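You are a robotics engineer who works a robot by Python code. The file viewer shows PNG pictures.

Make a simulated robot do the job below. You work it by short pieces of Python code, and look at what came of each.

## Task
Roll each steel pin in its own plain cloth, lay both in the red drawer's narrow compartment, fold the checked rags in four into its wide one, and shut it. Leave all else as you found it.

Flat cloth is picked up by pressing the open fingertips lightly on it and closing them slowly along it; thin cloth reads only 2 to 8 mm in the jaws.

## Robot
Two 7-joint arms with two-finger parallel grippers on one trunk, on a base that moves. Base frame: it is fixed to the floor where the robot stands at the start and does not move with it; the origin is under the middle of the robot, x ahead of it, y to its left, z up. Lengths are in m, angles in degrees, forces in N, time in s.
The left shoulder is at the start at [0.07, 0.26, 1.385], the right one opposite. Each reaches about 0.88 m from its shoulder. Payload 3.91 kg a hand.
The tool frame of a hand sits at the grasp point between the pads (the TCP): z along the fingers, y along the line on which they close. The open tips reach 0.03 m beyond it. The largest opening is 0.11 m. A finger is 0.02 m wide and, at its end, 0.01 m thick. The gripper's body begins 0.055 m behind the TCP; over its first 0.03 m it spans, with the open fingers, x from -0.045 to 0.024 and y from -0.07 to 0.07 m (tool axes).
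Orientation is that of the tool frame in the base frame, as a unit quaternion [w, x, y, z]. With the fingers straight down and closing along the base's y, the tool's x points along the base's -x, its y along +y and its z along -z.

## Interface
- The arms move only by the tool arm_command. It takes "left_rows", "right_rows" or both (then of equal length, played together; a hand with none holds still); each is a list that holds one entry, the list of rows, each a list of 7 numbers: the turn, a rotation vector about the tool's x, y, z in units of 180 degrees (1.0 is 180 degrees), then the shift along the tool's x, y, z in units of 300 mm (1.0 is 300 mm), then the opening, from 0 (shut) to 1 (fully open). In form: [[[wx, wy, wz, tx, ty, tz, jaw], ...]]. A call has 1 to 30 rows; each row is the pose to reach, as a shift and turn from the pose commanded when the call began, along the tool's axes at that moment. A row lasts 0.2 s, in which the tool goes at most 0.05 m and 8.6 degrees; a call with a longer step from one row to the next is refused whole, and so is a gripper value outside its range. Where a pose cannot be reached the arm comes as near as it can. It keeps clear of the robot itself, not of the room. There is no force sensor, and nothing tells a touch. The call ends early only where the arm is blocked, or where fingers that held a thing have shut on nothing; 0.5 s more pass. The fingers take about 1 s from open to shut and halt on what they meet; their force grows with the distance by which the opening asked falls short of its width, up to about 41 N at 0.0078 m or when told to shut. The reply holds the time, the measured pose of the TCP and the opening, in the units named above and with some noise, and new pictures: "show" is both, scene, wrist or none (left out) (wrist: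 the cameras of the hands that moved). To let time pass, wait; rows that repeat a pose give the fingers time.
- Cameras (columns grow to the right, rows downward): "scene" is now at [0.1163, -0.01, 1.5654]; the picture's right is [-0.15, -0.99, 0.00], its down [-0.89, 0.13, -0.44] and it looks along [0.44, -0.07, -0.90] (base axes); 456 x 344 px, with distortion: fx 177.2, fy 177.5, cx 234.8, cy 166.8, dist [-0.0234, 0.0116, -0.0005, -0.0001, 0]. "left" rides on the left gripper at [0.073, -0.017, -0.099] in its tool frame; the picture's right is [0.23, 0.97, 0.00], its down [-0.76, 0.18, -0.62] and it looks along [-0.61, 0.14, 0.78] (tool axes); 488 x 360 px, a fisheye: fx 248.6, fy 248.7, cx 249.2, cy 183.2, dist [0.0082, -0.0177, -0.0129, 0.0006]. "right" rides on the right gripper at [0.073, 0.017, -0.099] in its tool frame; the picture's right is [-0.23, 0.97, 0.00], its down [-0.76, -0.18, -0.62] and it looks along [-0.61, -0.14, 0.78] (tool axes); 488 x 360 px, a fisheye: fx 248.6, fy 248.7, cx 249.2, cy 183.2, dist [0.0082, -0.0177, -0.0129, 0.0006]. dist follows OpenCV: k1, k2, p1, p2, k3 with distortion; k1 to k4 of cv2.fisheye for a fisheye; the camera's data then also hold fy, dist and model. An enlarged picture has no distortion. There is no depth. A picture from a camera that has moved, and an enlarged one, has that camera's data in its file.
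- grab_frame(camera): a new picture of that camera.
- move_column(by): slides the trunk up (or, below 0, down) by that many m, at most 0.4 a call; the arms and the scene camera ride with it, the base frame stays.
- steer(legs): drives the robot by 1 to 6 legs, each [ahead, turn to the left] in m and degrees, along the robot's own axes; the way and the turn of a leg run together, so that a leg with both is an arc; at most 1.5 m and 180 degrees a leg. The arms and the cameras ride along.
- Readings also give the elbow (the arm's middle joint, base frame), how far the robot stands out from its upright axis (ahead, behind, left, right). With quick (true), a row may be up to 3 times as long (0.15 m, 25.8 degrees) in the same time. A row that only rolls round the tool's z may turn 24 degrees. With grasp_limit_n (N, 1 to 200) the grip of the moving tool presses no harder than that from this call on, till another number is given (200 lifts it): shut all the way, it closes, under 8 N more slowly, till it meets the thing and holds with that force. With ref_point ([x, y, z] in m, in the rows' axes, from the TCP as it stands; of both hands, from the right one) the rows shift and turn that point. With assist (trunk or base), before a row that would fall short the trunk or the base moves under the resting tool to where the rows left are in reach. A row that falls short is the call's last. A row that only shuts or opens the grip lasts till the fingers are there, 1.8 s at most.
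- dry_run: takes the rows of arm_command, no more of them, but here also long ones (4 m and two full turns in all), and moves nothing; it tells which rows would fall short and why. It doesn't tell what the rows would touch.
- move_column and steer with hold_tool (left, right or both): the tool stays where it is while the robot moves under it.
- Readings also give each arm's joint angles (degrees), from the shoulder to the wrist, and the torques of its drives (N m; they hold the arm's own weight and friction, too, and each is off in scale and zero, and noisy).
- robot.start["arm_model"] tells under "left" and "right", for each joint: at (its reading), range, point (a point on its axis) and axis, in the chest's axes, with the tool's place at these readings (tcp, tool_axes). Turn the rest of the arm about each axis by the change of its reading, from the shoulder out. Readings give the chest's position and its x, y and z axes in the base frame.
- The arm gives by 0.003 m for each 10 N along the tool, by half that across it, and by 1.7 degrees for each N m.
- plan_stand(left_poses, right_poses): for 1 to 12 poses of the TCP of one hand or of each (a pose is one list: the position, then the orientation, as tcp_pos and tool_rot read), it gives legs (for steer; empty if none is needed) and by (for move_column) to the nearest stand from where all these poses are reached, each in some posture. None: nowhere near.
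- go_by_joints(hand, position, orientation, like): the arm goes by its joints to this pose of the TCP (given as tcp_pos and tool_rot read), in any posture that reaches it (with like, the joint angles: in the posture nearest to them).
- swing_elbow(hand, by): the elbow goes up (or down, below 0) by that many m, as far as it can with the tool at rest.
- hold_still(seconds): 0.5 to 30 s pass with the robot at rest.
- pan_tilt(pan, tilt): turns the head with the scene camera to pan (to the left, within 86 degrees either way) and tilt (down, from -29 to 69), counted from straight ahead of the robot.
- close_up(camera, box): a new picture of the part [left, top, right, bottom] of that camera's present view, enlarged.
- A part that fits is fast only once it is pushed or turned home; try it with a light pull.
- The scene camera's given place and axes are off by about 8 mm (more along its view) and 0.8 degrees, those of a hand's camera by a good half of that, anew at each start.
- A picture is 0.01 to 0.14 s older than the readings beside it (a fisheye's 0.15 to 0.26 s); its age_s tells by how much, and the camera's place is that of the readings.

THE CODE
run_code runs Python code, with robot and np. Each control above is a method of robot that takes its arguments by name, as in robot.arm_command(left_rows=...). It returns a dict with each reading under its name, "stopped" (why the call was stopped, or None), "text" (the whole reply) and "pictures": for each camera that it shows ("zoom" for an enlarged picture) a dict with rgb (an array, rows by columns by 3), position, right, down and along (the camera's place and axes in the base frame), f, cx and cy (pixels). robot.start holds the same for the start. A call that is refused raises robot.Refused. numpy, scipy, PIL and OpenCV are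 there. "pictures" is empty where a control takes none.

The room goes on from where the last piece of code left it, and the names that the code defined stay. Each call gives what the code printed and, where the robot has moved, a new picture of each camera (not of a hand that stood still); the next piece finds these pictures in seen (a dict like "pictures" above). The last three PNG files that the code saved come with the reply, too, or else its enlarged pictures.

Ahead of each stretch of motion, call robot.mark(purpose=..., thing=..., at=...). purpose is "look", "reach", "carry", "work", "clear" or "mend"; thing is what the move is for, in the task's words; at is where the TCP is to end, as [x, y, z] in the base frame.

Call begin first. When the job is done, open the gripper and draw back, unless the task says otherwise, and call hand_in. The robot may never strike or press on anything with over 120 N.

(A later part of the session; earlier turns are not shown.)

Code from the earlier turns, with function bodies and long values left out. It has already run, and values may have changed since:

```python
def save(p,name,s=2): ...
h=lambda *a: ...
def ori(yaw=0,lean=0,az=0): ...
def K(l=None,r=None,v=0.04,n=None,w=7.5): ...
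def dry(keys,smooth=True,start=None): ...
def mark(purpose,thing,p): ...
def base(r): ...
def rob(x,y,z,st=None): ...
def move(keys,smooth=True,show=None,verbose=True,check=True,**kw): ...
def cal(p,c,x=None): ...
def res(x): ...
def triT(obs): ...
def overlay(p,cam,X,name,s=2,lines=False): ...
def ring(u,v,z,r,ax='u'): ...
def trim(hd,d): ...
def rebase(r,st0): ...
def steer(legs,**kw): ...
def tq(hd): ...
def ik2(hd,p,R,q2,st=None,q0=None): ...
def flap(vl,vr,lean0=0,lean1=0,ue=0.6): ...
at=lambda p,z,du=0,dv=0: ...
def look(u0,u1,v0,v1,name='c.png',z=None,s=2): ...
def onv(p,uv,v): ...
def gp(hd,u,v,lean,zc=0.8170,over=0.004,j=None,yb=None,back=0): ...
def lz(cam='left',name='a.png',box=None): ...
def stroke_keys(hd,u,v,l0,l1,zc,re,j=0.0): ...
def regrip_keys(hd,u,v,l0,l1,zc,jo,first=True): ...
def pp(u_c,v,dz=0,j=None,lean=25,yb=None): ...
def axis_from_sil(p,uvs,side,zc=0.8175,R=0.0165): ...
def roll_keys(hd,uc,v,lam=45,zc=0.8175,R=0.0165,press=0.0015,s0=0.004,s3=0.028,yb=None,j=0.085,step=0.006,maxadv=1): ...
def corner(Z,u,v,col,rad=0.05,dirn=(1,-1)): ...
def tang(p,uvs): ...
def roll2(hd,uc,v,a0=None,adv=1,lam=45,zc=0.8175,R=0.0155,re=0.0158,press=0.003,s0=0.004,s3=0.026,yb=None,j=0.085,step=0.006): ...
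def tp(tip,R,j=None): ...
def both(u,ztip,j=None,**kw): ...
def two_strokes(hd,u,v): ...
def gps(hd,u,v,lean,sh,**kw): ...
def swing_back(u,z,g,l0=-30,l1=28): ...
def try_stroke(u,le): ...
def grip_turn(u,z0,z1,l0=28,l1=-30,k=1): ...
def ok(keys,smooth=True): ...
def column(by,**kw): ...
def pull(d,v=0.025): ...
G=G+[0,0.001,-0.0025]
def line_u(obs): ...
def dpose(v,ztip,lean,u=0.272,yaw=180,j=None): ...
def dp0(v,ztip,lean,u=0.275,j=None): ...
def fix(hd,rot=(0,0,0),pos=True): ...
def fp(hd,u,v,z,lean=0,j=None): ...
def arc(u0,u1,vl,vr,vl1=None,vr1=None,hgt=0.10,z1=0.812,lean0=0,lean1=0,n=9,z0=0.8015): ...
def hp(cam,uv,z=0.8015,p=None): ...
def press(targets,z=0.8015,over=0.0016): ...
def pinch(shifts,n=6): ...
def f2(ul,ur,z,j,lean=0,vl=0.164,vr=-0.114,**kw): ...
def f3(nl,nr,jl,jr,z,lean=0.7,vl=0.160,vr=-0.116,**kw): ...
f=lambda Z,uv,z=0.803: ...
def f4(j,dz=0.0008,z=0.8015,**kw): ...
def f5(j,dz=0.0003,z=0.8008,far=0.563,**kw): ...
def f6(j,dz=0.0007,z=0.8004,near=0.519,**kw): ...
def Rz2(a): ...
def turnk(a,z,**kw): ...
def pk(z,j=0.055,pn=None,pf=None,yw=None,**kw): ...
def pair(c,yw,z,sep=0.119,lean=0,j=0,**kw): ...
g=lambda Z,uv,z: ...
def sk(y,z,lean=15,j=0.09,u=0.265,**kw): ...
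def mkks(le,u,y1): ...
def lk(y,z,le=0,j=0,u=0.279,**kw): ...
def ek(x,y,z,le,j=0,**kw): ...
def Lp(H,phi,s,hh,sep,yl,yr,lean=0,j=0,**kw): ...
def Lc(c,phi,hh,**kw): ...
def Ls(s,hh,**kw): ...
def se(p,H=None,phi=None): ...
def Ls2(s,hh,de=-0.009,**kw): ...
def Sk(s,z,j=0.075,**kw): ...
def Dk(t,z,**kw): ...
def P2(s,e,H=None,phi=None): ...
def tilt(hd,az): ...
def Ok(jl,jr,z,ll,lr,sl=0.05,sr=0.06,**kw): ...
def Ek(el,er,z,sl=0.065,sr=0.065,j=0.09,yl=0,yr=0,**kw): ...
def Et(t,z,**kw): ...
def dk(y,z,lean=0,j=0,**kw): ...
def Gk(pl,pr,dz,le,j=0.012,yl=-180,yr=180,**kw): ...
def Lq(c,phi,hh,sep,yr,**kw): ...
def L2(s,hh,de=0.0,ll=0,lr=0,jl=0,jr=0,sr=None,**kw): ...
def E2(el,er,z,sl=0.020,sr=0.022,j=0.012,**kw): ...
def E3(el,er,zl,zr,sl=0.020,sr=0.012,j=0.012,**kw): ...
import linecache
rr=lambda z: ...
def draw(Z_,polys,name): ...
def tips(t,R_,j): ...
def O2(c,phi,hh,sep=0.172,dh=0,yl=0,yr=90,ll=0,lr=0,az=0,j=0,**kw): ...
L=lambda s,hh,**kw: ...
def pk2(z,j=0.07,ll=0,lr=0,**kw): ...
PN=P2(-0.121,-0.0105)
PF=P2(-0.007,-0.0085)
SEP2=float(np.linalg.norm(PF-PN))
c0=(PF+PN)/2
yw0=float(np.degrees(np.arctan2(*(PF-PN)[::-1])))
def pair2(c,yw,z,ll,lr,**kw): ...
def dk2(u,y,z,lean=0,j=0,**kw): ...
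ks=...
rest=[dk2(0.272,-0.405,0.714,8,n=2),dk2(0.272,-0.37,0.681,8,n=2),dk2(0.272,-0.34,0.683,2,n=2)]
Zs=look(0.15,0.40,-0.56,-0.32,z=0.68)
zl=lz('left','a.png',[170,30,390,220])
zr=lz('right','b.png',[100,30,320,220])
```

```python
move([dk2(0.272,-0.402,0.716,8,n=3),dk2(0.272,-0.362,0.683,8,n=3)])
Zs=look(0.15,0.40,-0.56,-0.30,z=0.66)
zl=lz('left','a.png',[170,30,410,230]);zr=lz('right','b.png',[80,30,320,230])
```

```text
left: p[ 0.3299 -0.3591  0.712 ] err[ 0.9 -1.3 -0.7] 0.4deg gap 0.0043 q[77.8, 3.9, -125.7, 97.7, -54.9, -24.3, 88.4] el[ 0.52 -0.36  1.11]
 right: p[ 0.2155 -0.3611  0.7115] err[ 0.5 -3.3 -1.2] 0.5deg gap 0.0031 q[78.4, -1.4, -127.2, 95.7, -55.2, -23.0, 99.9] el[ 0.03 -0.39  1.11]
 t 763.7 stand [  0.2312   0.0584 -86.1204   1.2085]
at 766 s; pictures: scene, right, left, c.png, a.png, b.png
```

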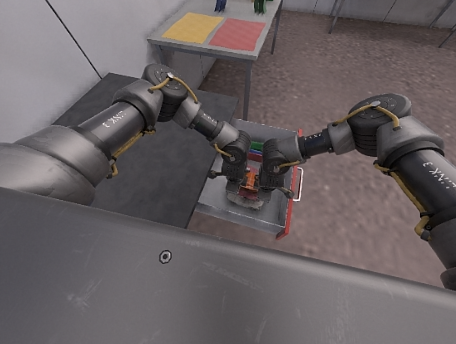

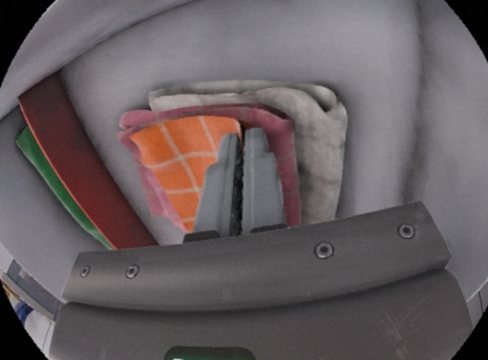

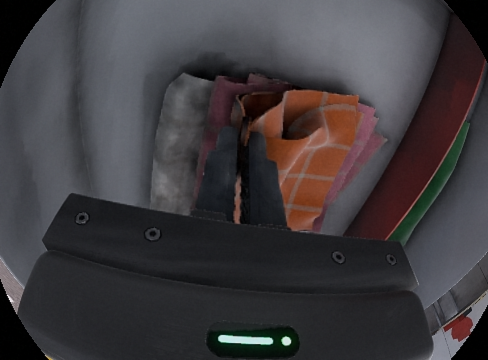

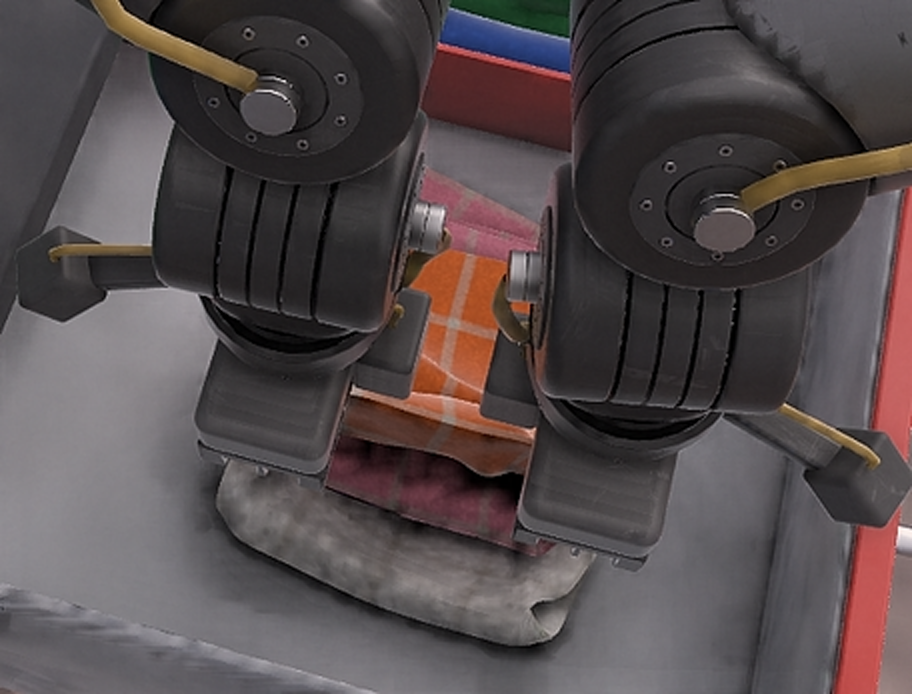

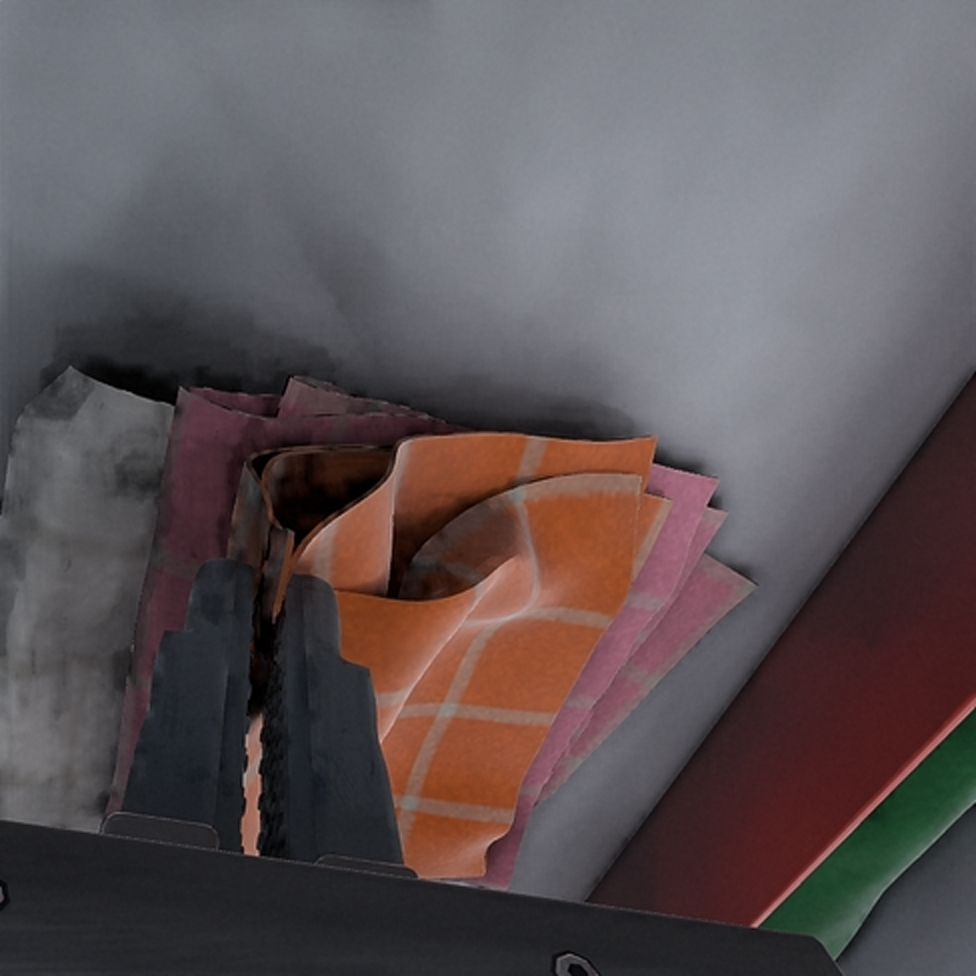

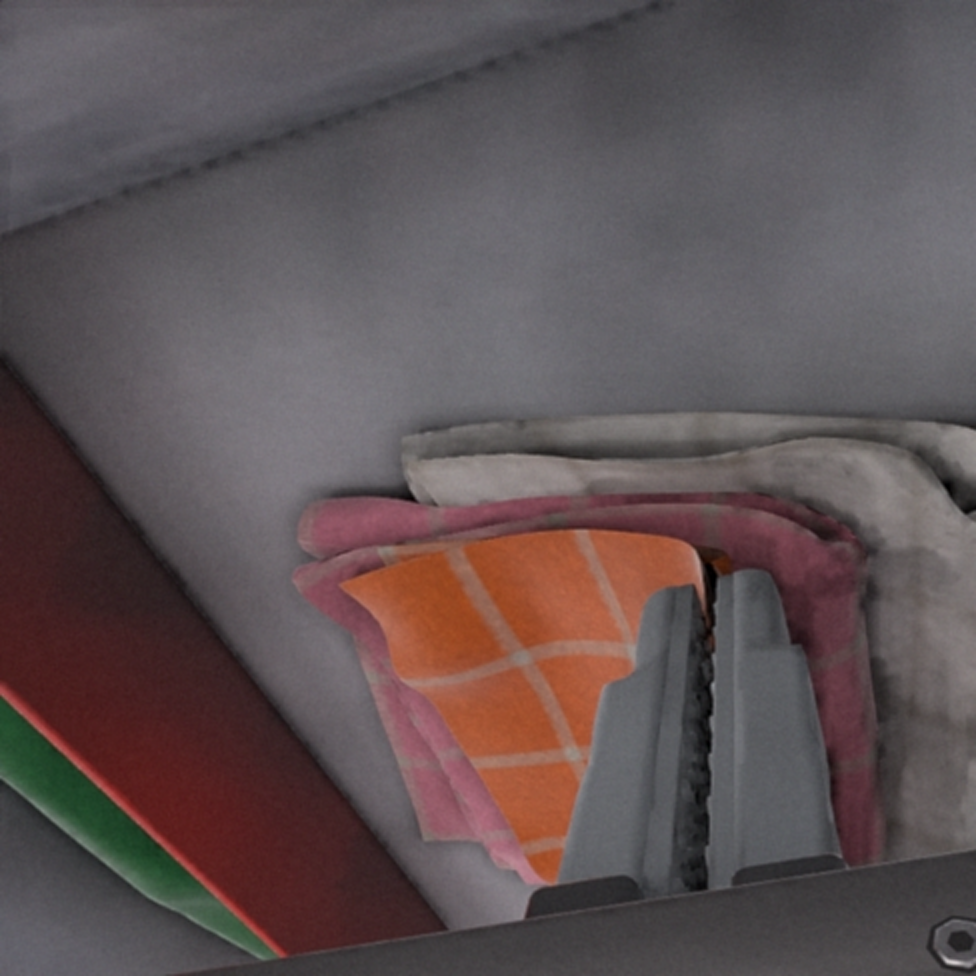

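```python
UC=0.272
move([dk(-0.355,0.680,7,n=1),dk(-0.343,0.680,5,j=0.026,n=4),dk(-0.333,0.685,2,j=0.033,n=2)],smooth=False,verbose=False)
mark('clear','orange checked rag',(0.14,-0.37,0.91))
move([dk(-0.329,0.715,0,j=0.037,n=2),dk(-0.335,0.79,0,j=0.04),pair((0.265,-0.37),0,0.88,sep=0.22,j=0.04)])
Z1=look(0.15,0.39,-0.54,-0.28,z=0.65,name='c.png');
a=lz('left','a.png',[185,50,335,180]);b=lz('right','b.png',[165,50,315,180])
```

```text
left: p[ 0.3758 -0.3709  0.9092] err[ 0.8 -0.9 -0.8] 0.2deg gap 0.0397 q[101.1, 15.1, -113.6, 115.9, -66.8, 1.1, 94.9] el[ 0.59 -0.36  1.27]
 right: p[ 0.154  -0.3725  0.9094] err[-1.  -2.5 -0.6] 0.5deg gap 0.04 q[100.7, 13.9, -112.7, 118.5, -67.2, -0.5, 106.1] el[-0.06 -0.4   1.27]
 t 770.8 stand [  0.231    0.0584 -86.1231   1.2079]
at 771 s; pictures: scene, right, left, c.png, a.png, b.png
```

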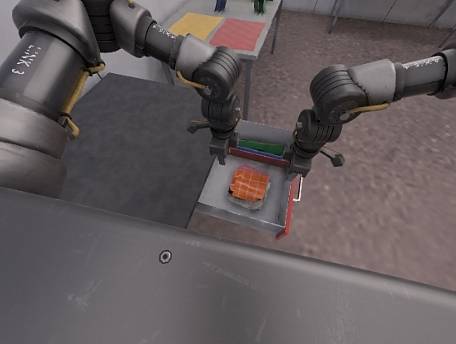

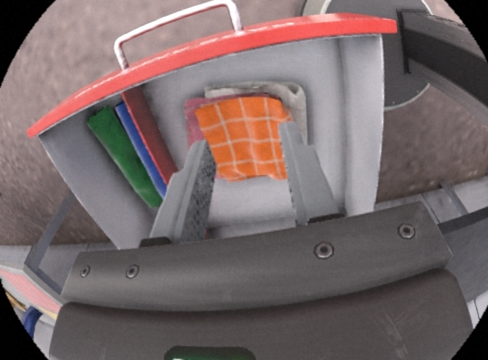

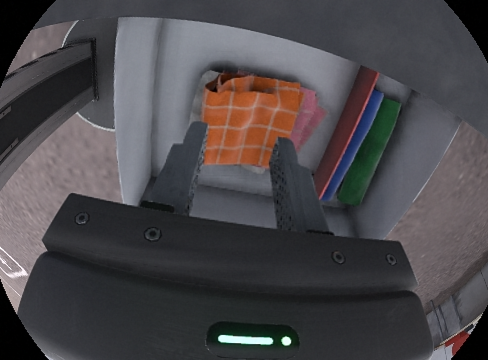

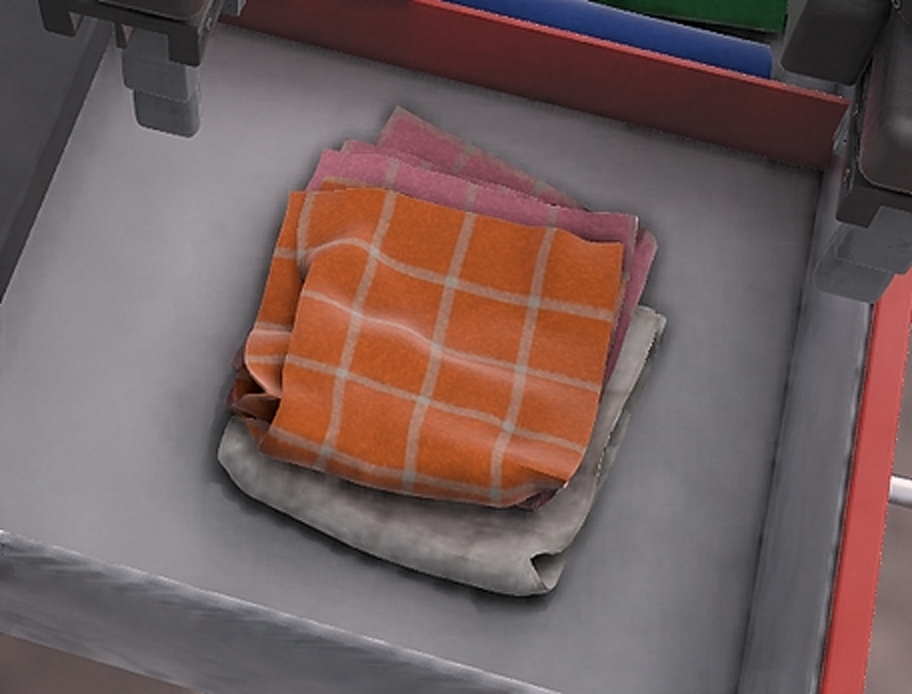

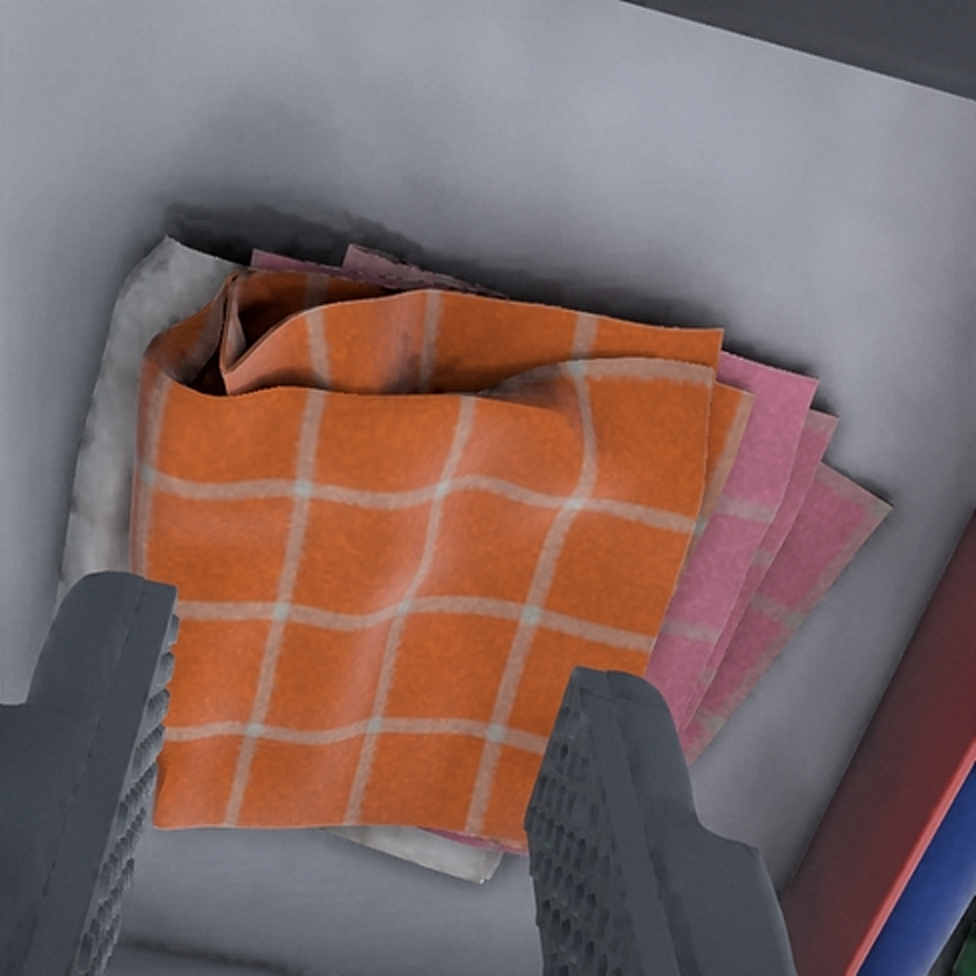

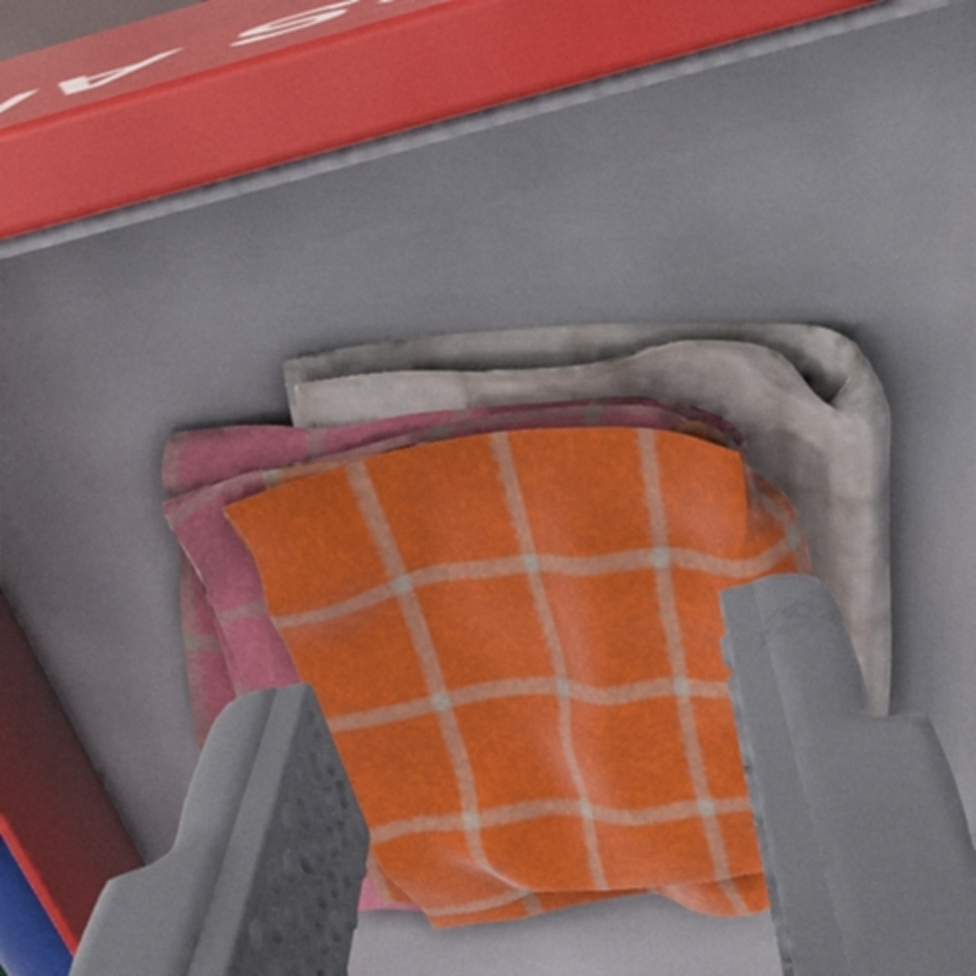

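```python
for nm,o in [('c inner',[(Z1,h(289,193)),(a,h(723,329))]),('c top',[(Z1,h(306,191)),(a,h(713,368))]),('c low',[(Z1,h(323,178)),(a,h(753,393))]),('crease corner',[(Z1,h(624,243)),(b,h(223,508))]),
 ('x11',[(Z1,h(375,250)),(a,h(575,504)),(b,h(472,822))]),('x21',[(Z1,h(358,313)),(a,h(442,489)),(b,h(585,808))]),('x31',[(Z1,h(343,372)),(a,h(302,488)),(b,h(706,806))]),('x32',[(Z1,h(425,402)),(a,h(282,610)),(b,h(681,688))]),('x33',[(Z1,h(509,426)),(a,h(255,731)),(b,h(660,555))]),('x13',[(Z1,h(533,303)),(a,h(496,735)),(b,h(402,583))]),('near fold corner',[(Z1,h(568,484)),(b,h(740,452))]),('far fold',[(Z1,h(258,447)),(a,h(145,352))])]:
    X,e=triT(o);print(nm,X,e)
Zr_=look(0.13,0.40,-0.68,-0.54,z=0.65,name='c.png')
a2=lz('left','a.png',[300,70,420,220]);b2=lz('right','b.png',[70,85,190,225])
```

```text
c inner [ 0.3671 -0.4603  0.6344] [0.0015, 0.0015]
c top [ 0.3588 -0.4596  0.6411] [0.0018, 0.0018]
c low [ 0.3536 -0.4738  0.633 ] [0.0011, 0.0011]
crease corner [ 0.2079 -0.4778  0.6382] [0.0006, 0.0006]
x11 [ 0.3187 -0.4365  0.6453] [0.0014, 0.0035, 0.0021]
x21 [ 0.3175 -0.4001  0.6521] [0.0015, 0.0036, 0.0022]
x31 [ 0.3155 -0.3642  0.6668] [0.0017, 0.0036, 0.002]
x32 [ 0.2787 -0.3643  0.6599] [0.0013, 0.0031, 0.0023]
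x33 [ 0.2402 -0.363   0.6592] [0.0014, 0.0033, 0.002]
x13 [ 0.2415 -0.4353  0.6365] [0.0008, 0.0031, 0.0027]
near fold corner [ 0.2118 -0.3408  0.6729] [0.0004, 0.0004]
far fold [ 0.341  -0.3206  0.6708] [0.0013, 0.0013]
at 771 s; pictures: c.png, a.png, b.png
```

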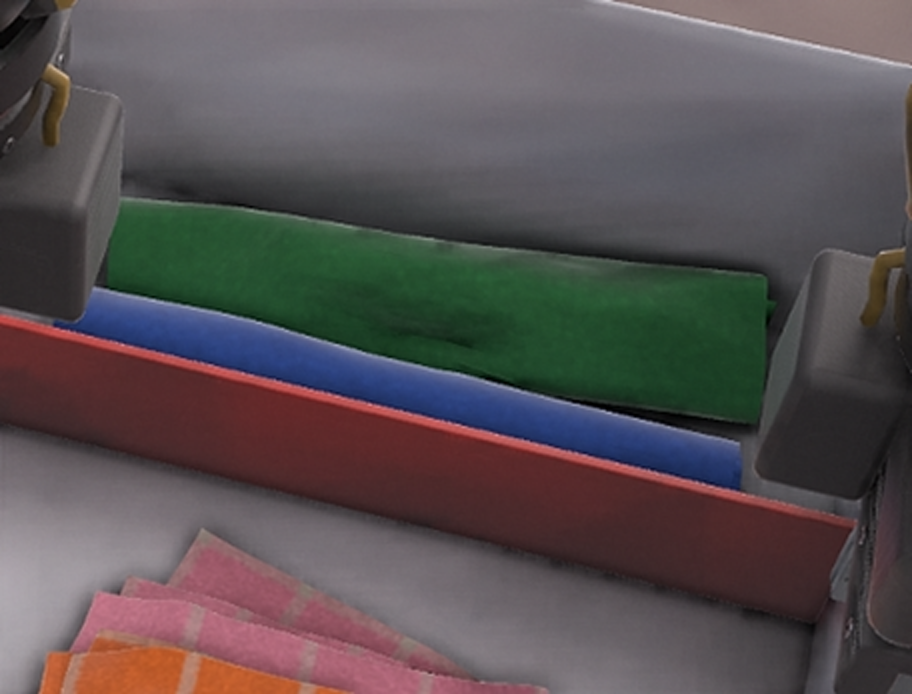

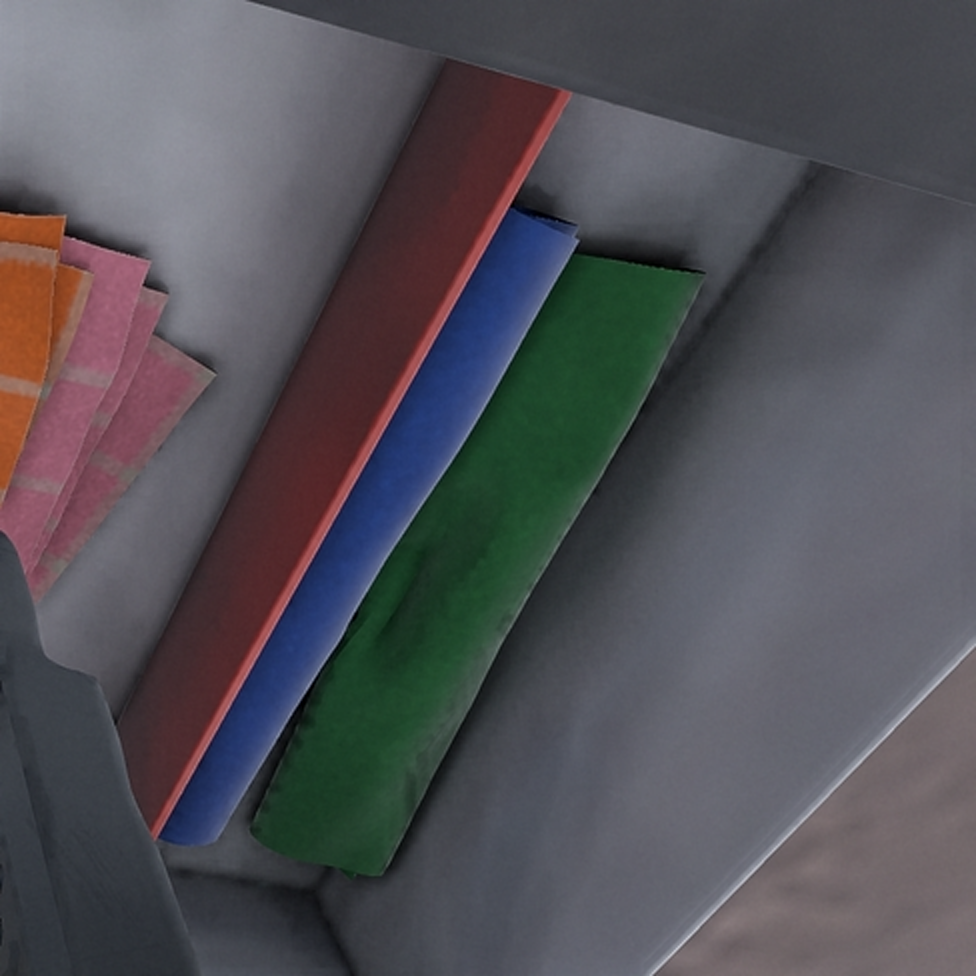

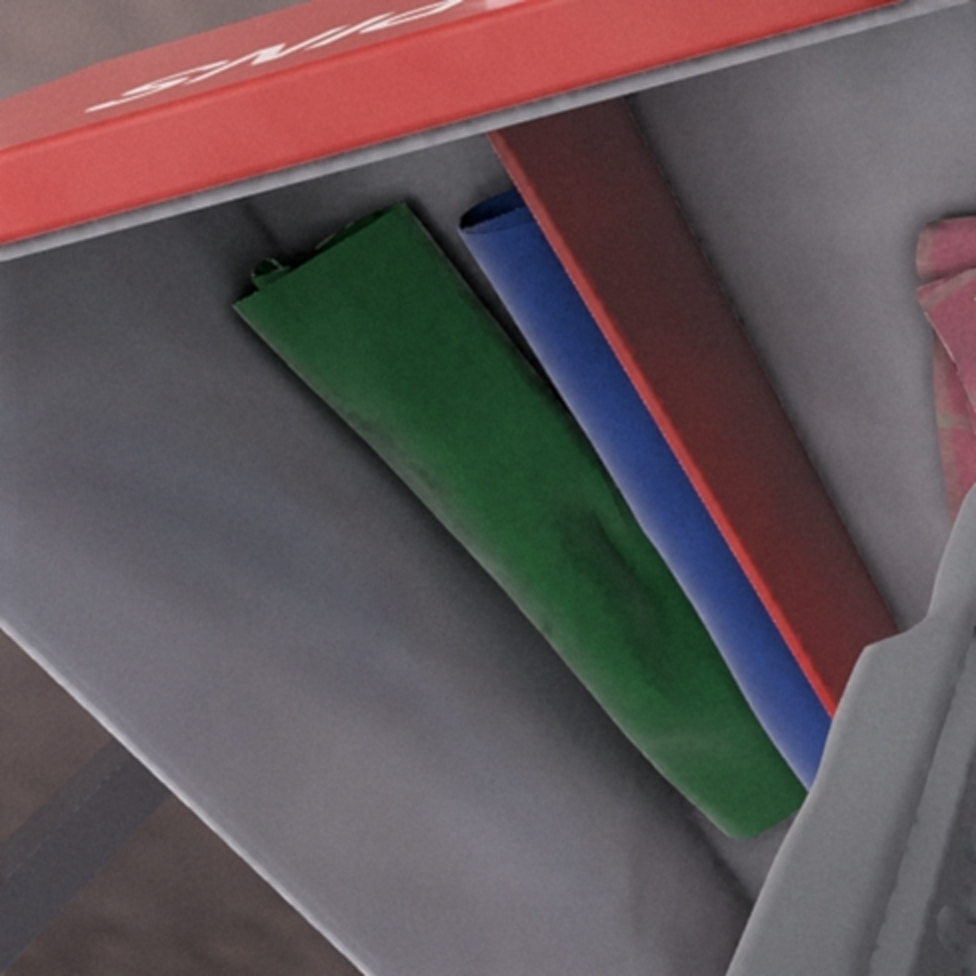

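```python
z=robot.close_up(camera='scene',box=[165,0,290,70])['pictures']['zoom'];save(z,'a.png',2)
Zh=look(0.02,0.16,-0.56,-0.35,z=0.70,name='c.png')
b3=lz('right','b.png',[100,0,270,90])
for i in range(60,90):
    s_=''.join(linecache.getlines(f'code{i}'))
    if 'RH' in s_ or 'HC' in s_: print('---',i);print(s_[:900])
```

```text
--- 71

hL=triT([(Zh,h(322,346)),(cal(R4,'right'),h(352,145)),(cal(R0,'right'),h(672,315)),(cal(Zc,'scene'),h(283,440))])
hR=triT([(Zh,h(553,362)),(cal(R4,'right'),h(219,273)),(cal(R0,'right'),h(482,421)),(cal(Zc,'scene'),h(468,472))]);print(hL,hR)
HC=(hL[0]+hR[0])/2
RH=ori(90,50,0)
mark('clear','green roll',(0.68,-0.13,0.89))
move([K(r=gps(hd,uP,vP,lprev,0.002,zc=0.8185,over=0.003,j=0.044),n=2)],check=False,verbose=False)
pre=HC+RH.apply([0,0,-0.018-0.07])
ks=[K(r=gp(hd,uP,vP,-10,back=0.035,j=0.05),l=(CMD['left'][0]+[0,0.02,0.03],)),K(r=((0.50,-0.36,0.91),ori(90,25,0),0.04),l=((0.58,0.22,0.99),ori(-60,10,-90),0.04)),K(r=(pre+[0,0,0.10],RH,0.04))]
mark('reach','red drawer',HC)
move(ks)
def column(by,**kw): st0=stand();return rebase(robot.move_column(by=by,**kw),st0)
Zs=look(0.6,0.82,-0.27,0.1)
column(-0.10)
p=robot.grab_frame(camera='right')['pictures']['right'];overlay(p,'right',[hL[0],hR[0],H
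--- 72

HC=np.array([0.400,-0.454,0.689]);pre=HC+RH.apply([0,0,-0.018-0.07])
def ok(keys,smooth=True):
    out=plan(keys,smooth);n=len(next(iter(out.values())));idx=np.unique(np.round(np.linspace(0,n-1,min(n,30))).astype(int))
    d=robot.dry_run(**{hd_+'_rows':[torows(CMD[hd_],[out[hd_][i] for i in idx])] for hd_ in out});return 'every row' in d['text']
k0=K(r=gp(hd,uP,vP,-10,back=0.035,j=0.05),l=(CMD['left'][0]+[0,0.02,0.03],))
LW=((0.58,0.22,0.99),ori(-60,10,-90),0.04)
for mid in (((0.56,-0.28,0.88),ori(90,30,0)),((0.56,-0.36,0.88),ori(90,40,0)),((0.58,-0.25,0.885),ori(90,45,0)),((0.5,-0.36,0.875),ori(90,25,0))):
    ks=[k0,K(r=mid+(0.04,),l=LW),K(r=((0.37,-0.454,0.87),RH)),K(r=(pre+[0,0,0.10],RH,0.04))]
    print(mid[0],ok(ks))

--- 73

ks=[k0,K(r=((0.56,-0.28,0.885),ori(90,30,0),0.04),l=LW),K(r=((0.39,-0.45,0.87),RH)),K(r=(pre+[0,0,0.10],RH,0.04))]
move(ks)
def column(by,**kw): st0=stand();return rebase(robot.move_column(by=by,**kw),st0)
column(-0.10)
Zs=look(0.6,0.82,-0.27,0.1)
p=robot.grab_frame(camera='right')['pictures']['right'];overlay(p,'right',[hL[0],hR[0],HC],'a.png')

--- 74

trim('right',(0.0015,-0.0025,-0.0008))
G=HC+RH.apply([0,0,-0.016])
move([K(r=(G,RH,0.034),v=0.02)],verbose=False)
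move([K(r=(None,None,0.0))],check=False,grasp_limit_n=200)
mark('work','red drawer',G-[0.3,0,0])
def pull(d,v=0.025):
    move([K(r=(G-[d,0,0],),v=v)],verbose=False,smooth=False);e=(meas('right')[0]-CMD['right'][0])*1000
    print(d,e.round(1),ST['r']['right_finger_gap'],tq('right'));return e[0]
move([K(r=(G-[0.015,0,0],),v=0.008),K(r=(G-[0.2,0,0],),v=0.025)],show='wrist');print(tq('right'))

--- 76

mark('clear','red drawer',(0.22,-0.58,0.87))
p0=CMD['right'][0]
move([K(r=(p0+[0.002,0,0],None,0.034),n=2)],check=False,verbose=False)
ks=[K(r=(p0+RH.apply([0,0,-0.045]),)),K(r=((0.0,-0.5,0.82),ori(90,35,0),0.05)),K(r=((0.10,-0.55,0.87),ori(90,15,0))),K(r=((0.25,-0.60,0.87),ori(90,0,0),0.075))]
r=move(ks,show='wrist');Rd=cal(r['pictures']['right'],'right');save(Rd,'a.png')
at 771 s; pictures: a.png, c.png, b.png
```

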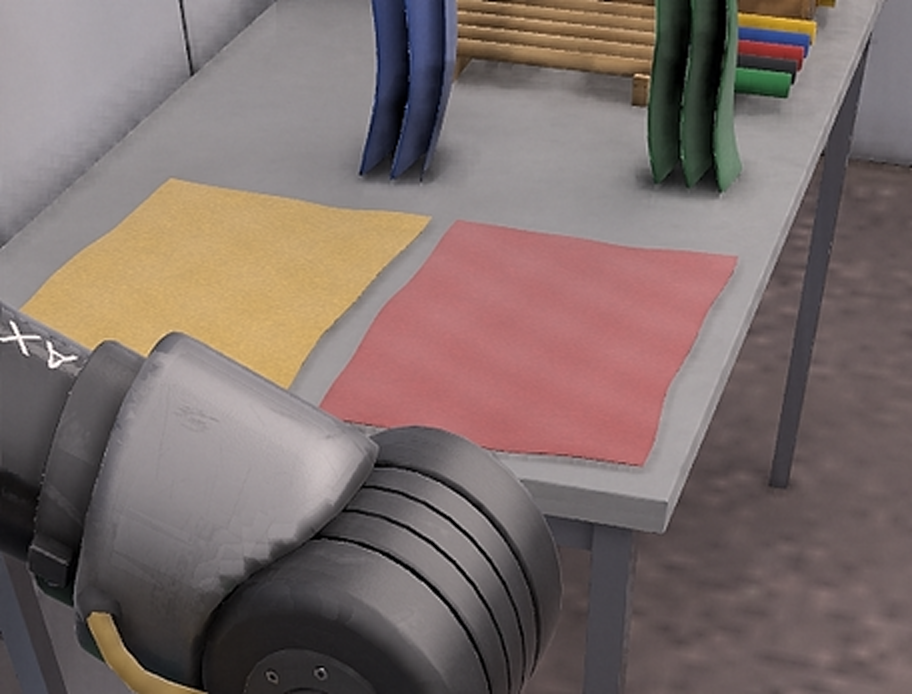

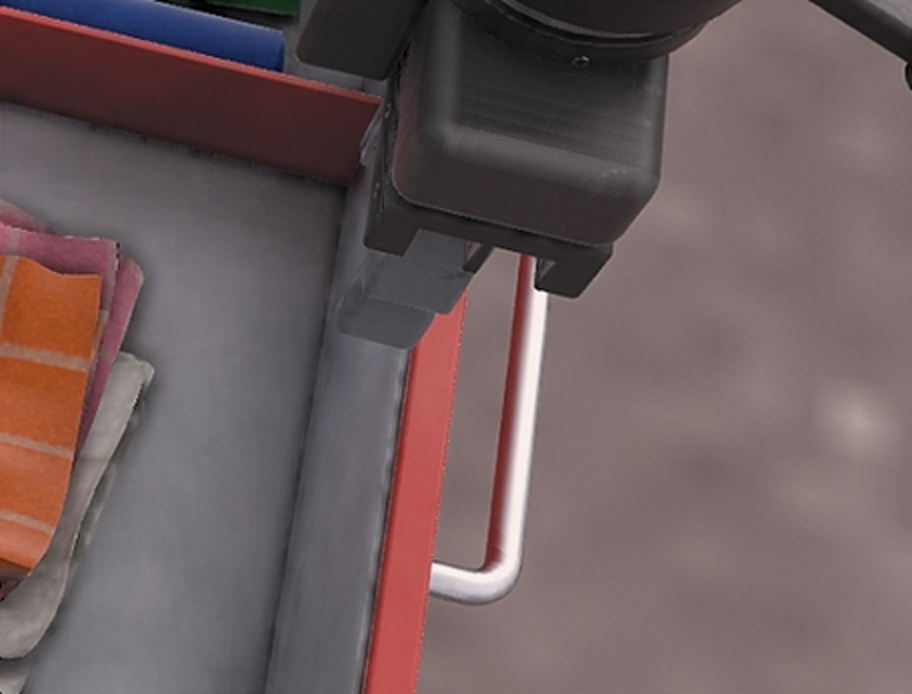

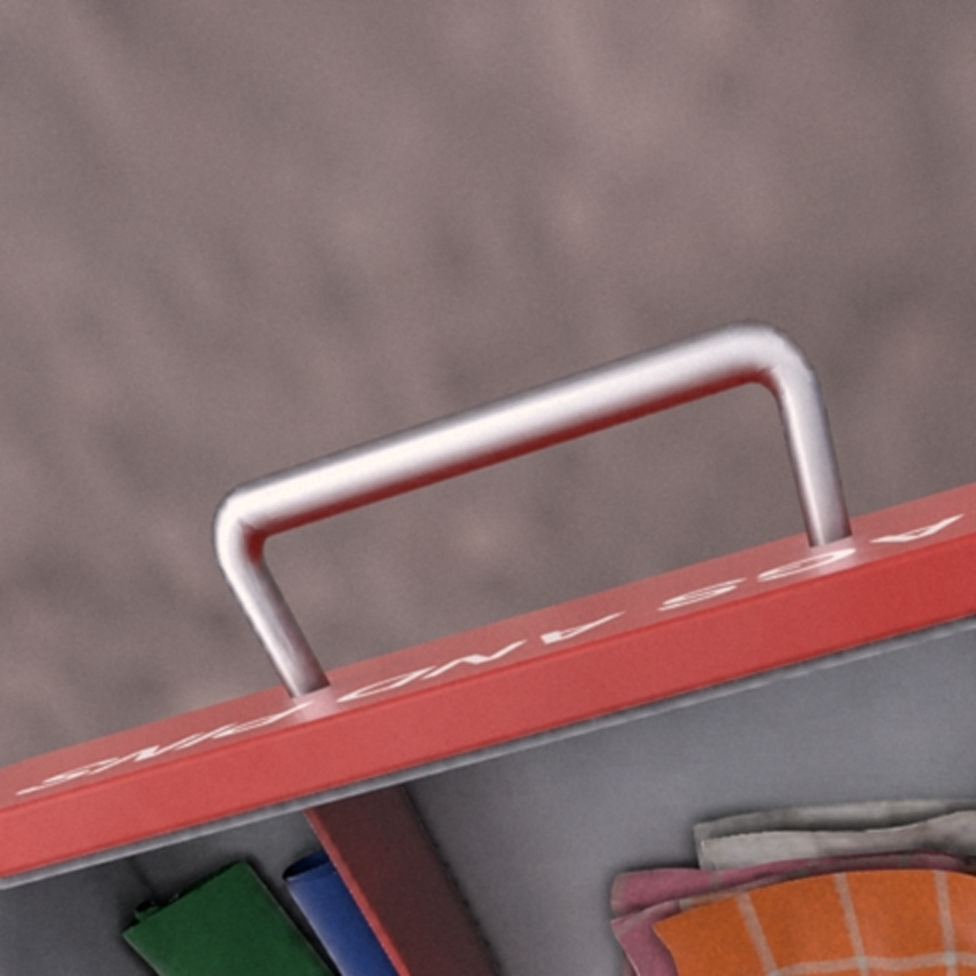

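```python
print(triT([(Zh,h(500,580)),(b3,h(775,352))]),g(b3,(240,520),0.686),g(b3,(775,352),0.686),G)
RH=ori(90,50,0);G1=np.array([0.3877-0.34,-0.453,0.697])
pre=G1+RH.apply([0,0,-0.045])
LW=((0.50,-0.27,0.95),ori(-170),0.04)
ks=[K(r=((0.06,-0.42,0.875),ori(45,20,0),0.036),l=((0.44,-0.32,0.935),ori(-175),0.04),w=8.3),K(r=(pre+[-0.015,0,0.045],ori(88,47,0),0.034),l=LW,w=8.3),K(r=(pre,RH,0.034),v=0.025)]
dry(ks+[K(r=(G1,RH,0.034)),K(r=(G1+[0.342,0,0],RH,0.034))])
```

```text
(array([ 0.0606, -0.3779,  0.6787]), [0.001, 0.001]) [ 0.059 -0.529  0.686] [ 0.06  -0.377  0.686] [ 0.3877 -0.453   0.6968]
dry 27 : every row is in reach
at 771 s; pictures: scene
```

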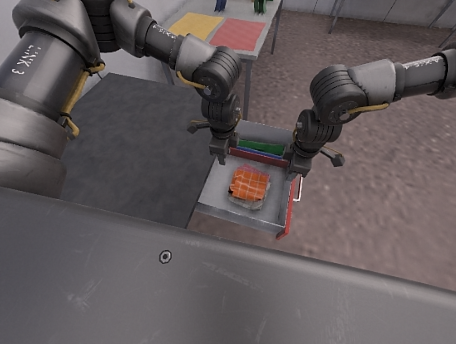

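```python
mark('reach','red drawer',G1)
move(ks)
b=lz('right','b.png',[130,30,370,230])
t_=G1+RH.apply([0,0,0.03])
draw(b,tips(t_,RH,0.034)+[[(0.06,-0.50,0.686),(0.06,-0.40,0.686)]],'a.png')
print(tq('right'))
```

```text
left: p[ 0.5004 -0.2707  0.9498] err[ 0.4 -0.7 -0.2] 0.3deg gap 0.0397 q[120.4, 29.6, -135.0, 143.8, -52.2, -4.9, 108.0] el[ 0.68 -0.29  1.36]
 right: p[ 0.0139 -0.4573  0.7246] err[ 0.7 -4.3 -1.3] 0.7deg gap 0.0338 q[67.0, 45.5, -118.9, 78.9, -9.1, 30.8, -45.3] el[-0.26 -0.3   1.08]
 t 774.4 stand [  0.2307   0.0584 -86.1204   1.2086]
[15.19  3.66  7.14  0.67  1.08  0.31  0.01]
at 774 s; pictures: scene, right, left, b.png, a.png
```

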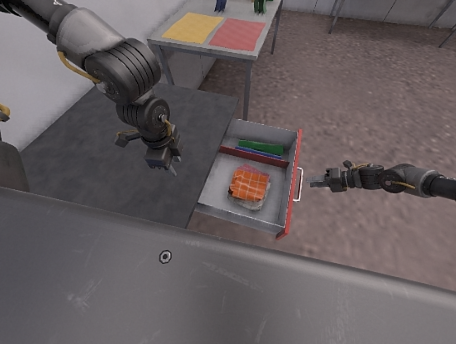

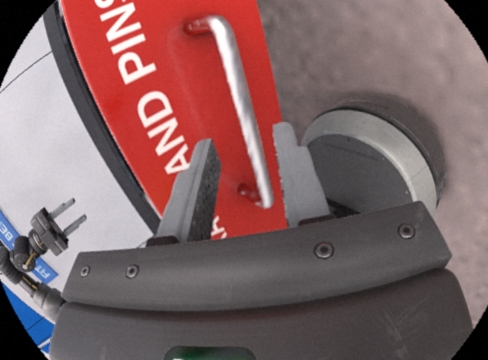

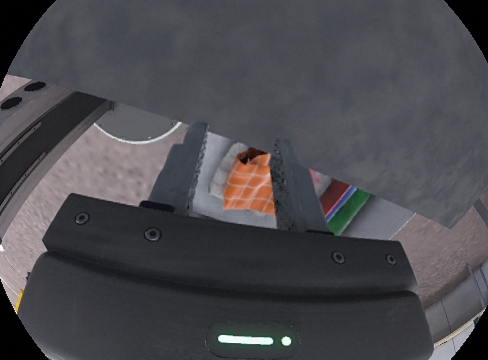

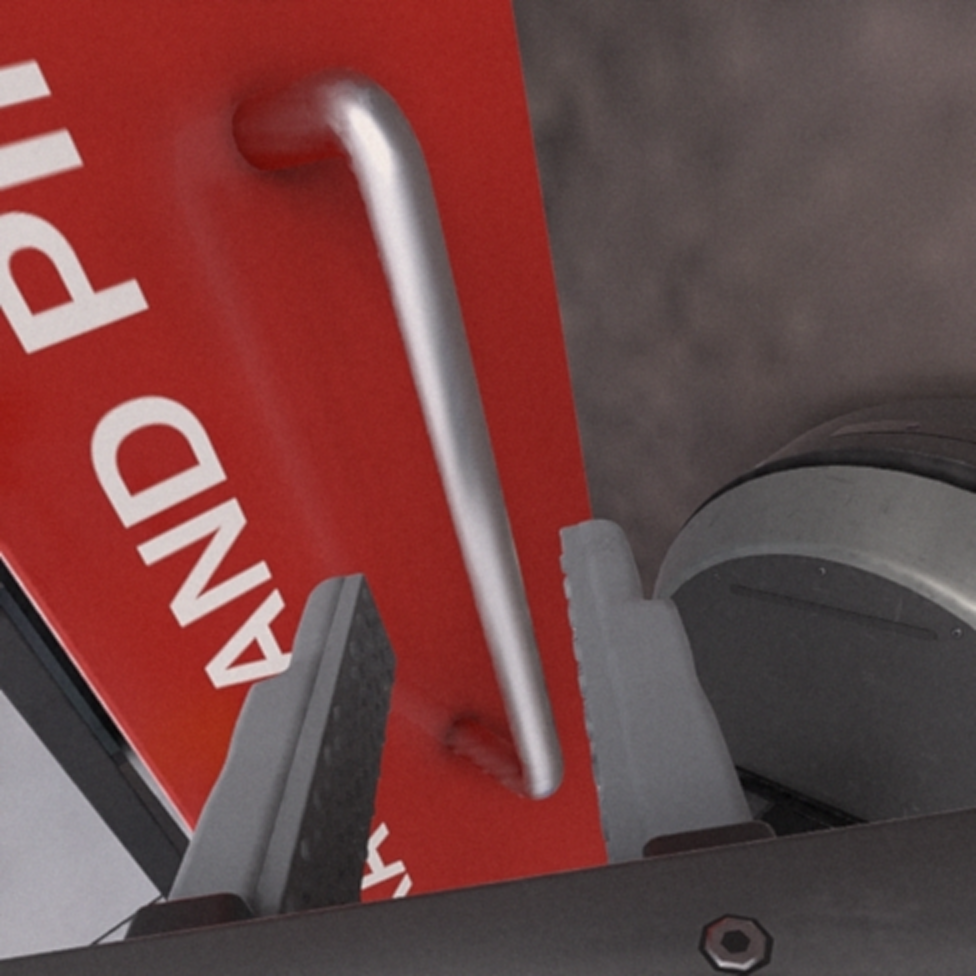

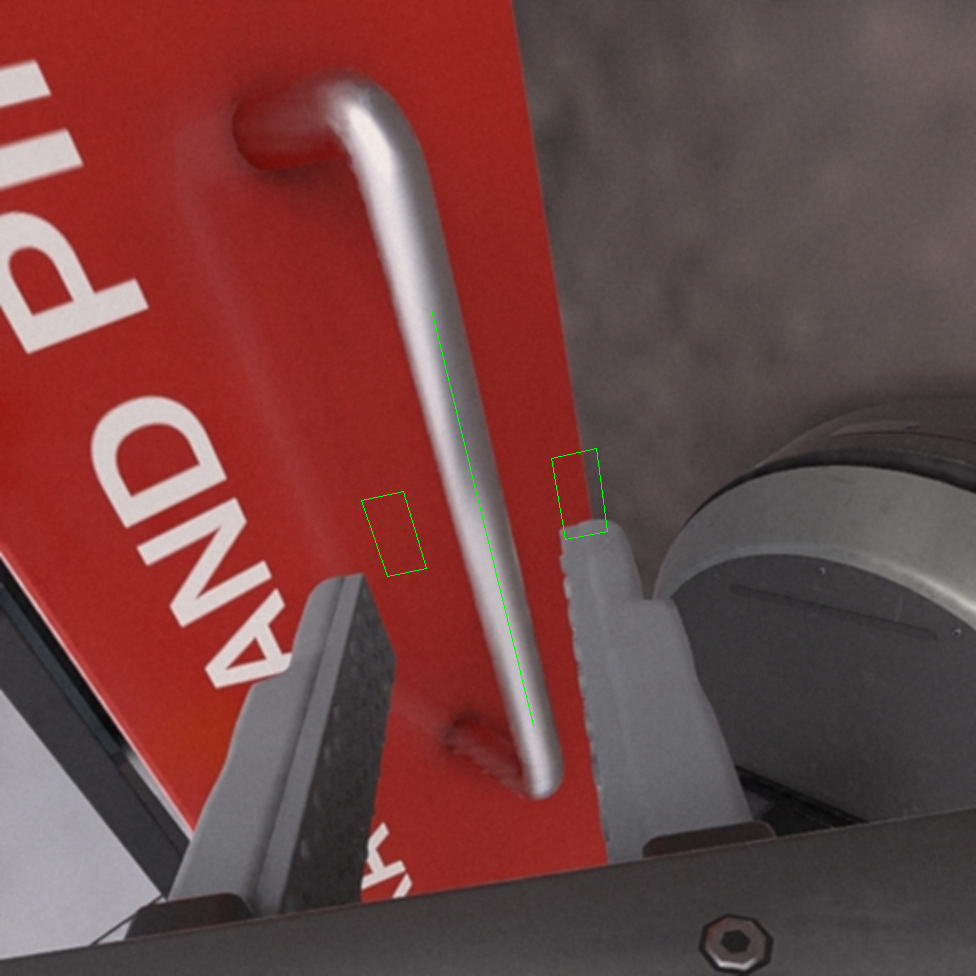

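```python
G1c=G1+[-0.0007,0.002,0.001]
move([K(r=(G1c,RH,0.034),v=0.02)],verbose=False)
move([K(r=(None,None,0.0))],check=False)
mark('work','red drawer: shut it',G1+[0.34,0,0])
P=lambda d,**kw:K(r=(G1c+[d,0,0],RH,0.0),**kw)
move([P(0.012,n=2),P(0.30,v=0.024),P(0.332,n=4)])
print(tq('right'))
b=lz('right','b.png',[0,0,488,360])
Zh=look(0.34,0.50,-0.72,-0.18,z=0.74,name='c.png')
```

```text
left: p[ 0.501  -0.2706  0.9497] err[ 1.  -0.6 -0.3] 0.2deg gap 0.0397 q[120.3, 29.6, -135.0, 143.8, -52.3, -5.0, 108.0] el[ 0.68 -0.29  1.36]
 right: p[ 0.0489 -0.4547  0.6975] err[ 1.9 -3.7 -0.5] 0.5deg gap 0.0118 q[63.0, 40.8, -117.2, 75.8, -7.5, 28.4, -44.5] el[-0.23 -0.31  1.06]
 t 776.3 stand [  0.2314   0.0587 -86.1153   1.2086]
 left: p[ 0.5006 -0.2716  0.9494] err[ 0.6 -1.6 -0.6] 0.4deg gap 0.0397 q[120.2, 29.5, -135.0, 143.8, -52.3, -5.1, 107.9] el[ 0.68 -0.29  1.36]
 right: p[ 0.3774 -0.457   0.6976] err[-1.6 -6.  -0.4] 0.1deg gap 0.0118 q[59.8, 2.5, -110.8, 57.8, -12.8, 11.8, -30.8] el[ 0.01 -0.35  1.01]
 t 780.3 stand [  0.2311   0.0574 -86.1231   1.2095]
[15.47 -7.18  6.85  4.17  1.03  0.96 -0.06]
at 780 s; pictures: scene, right, b.png, c.png
```

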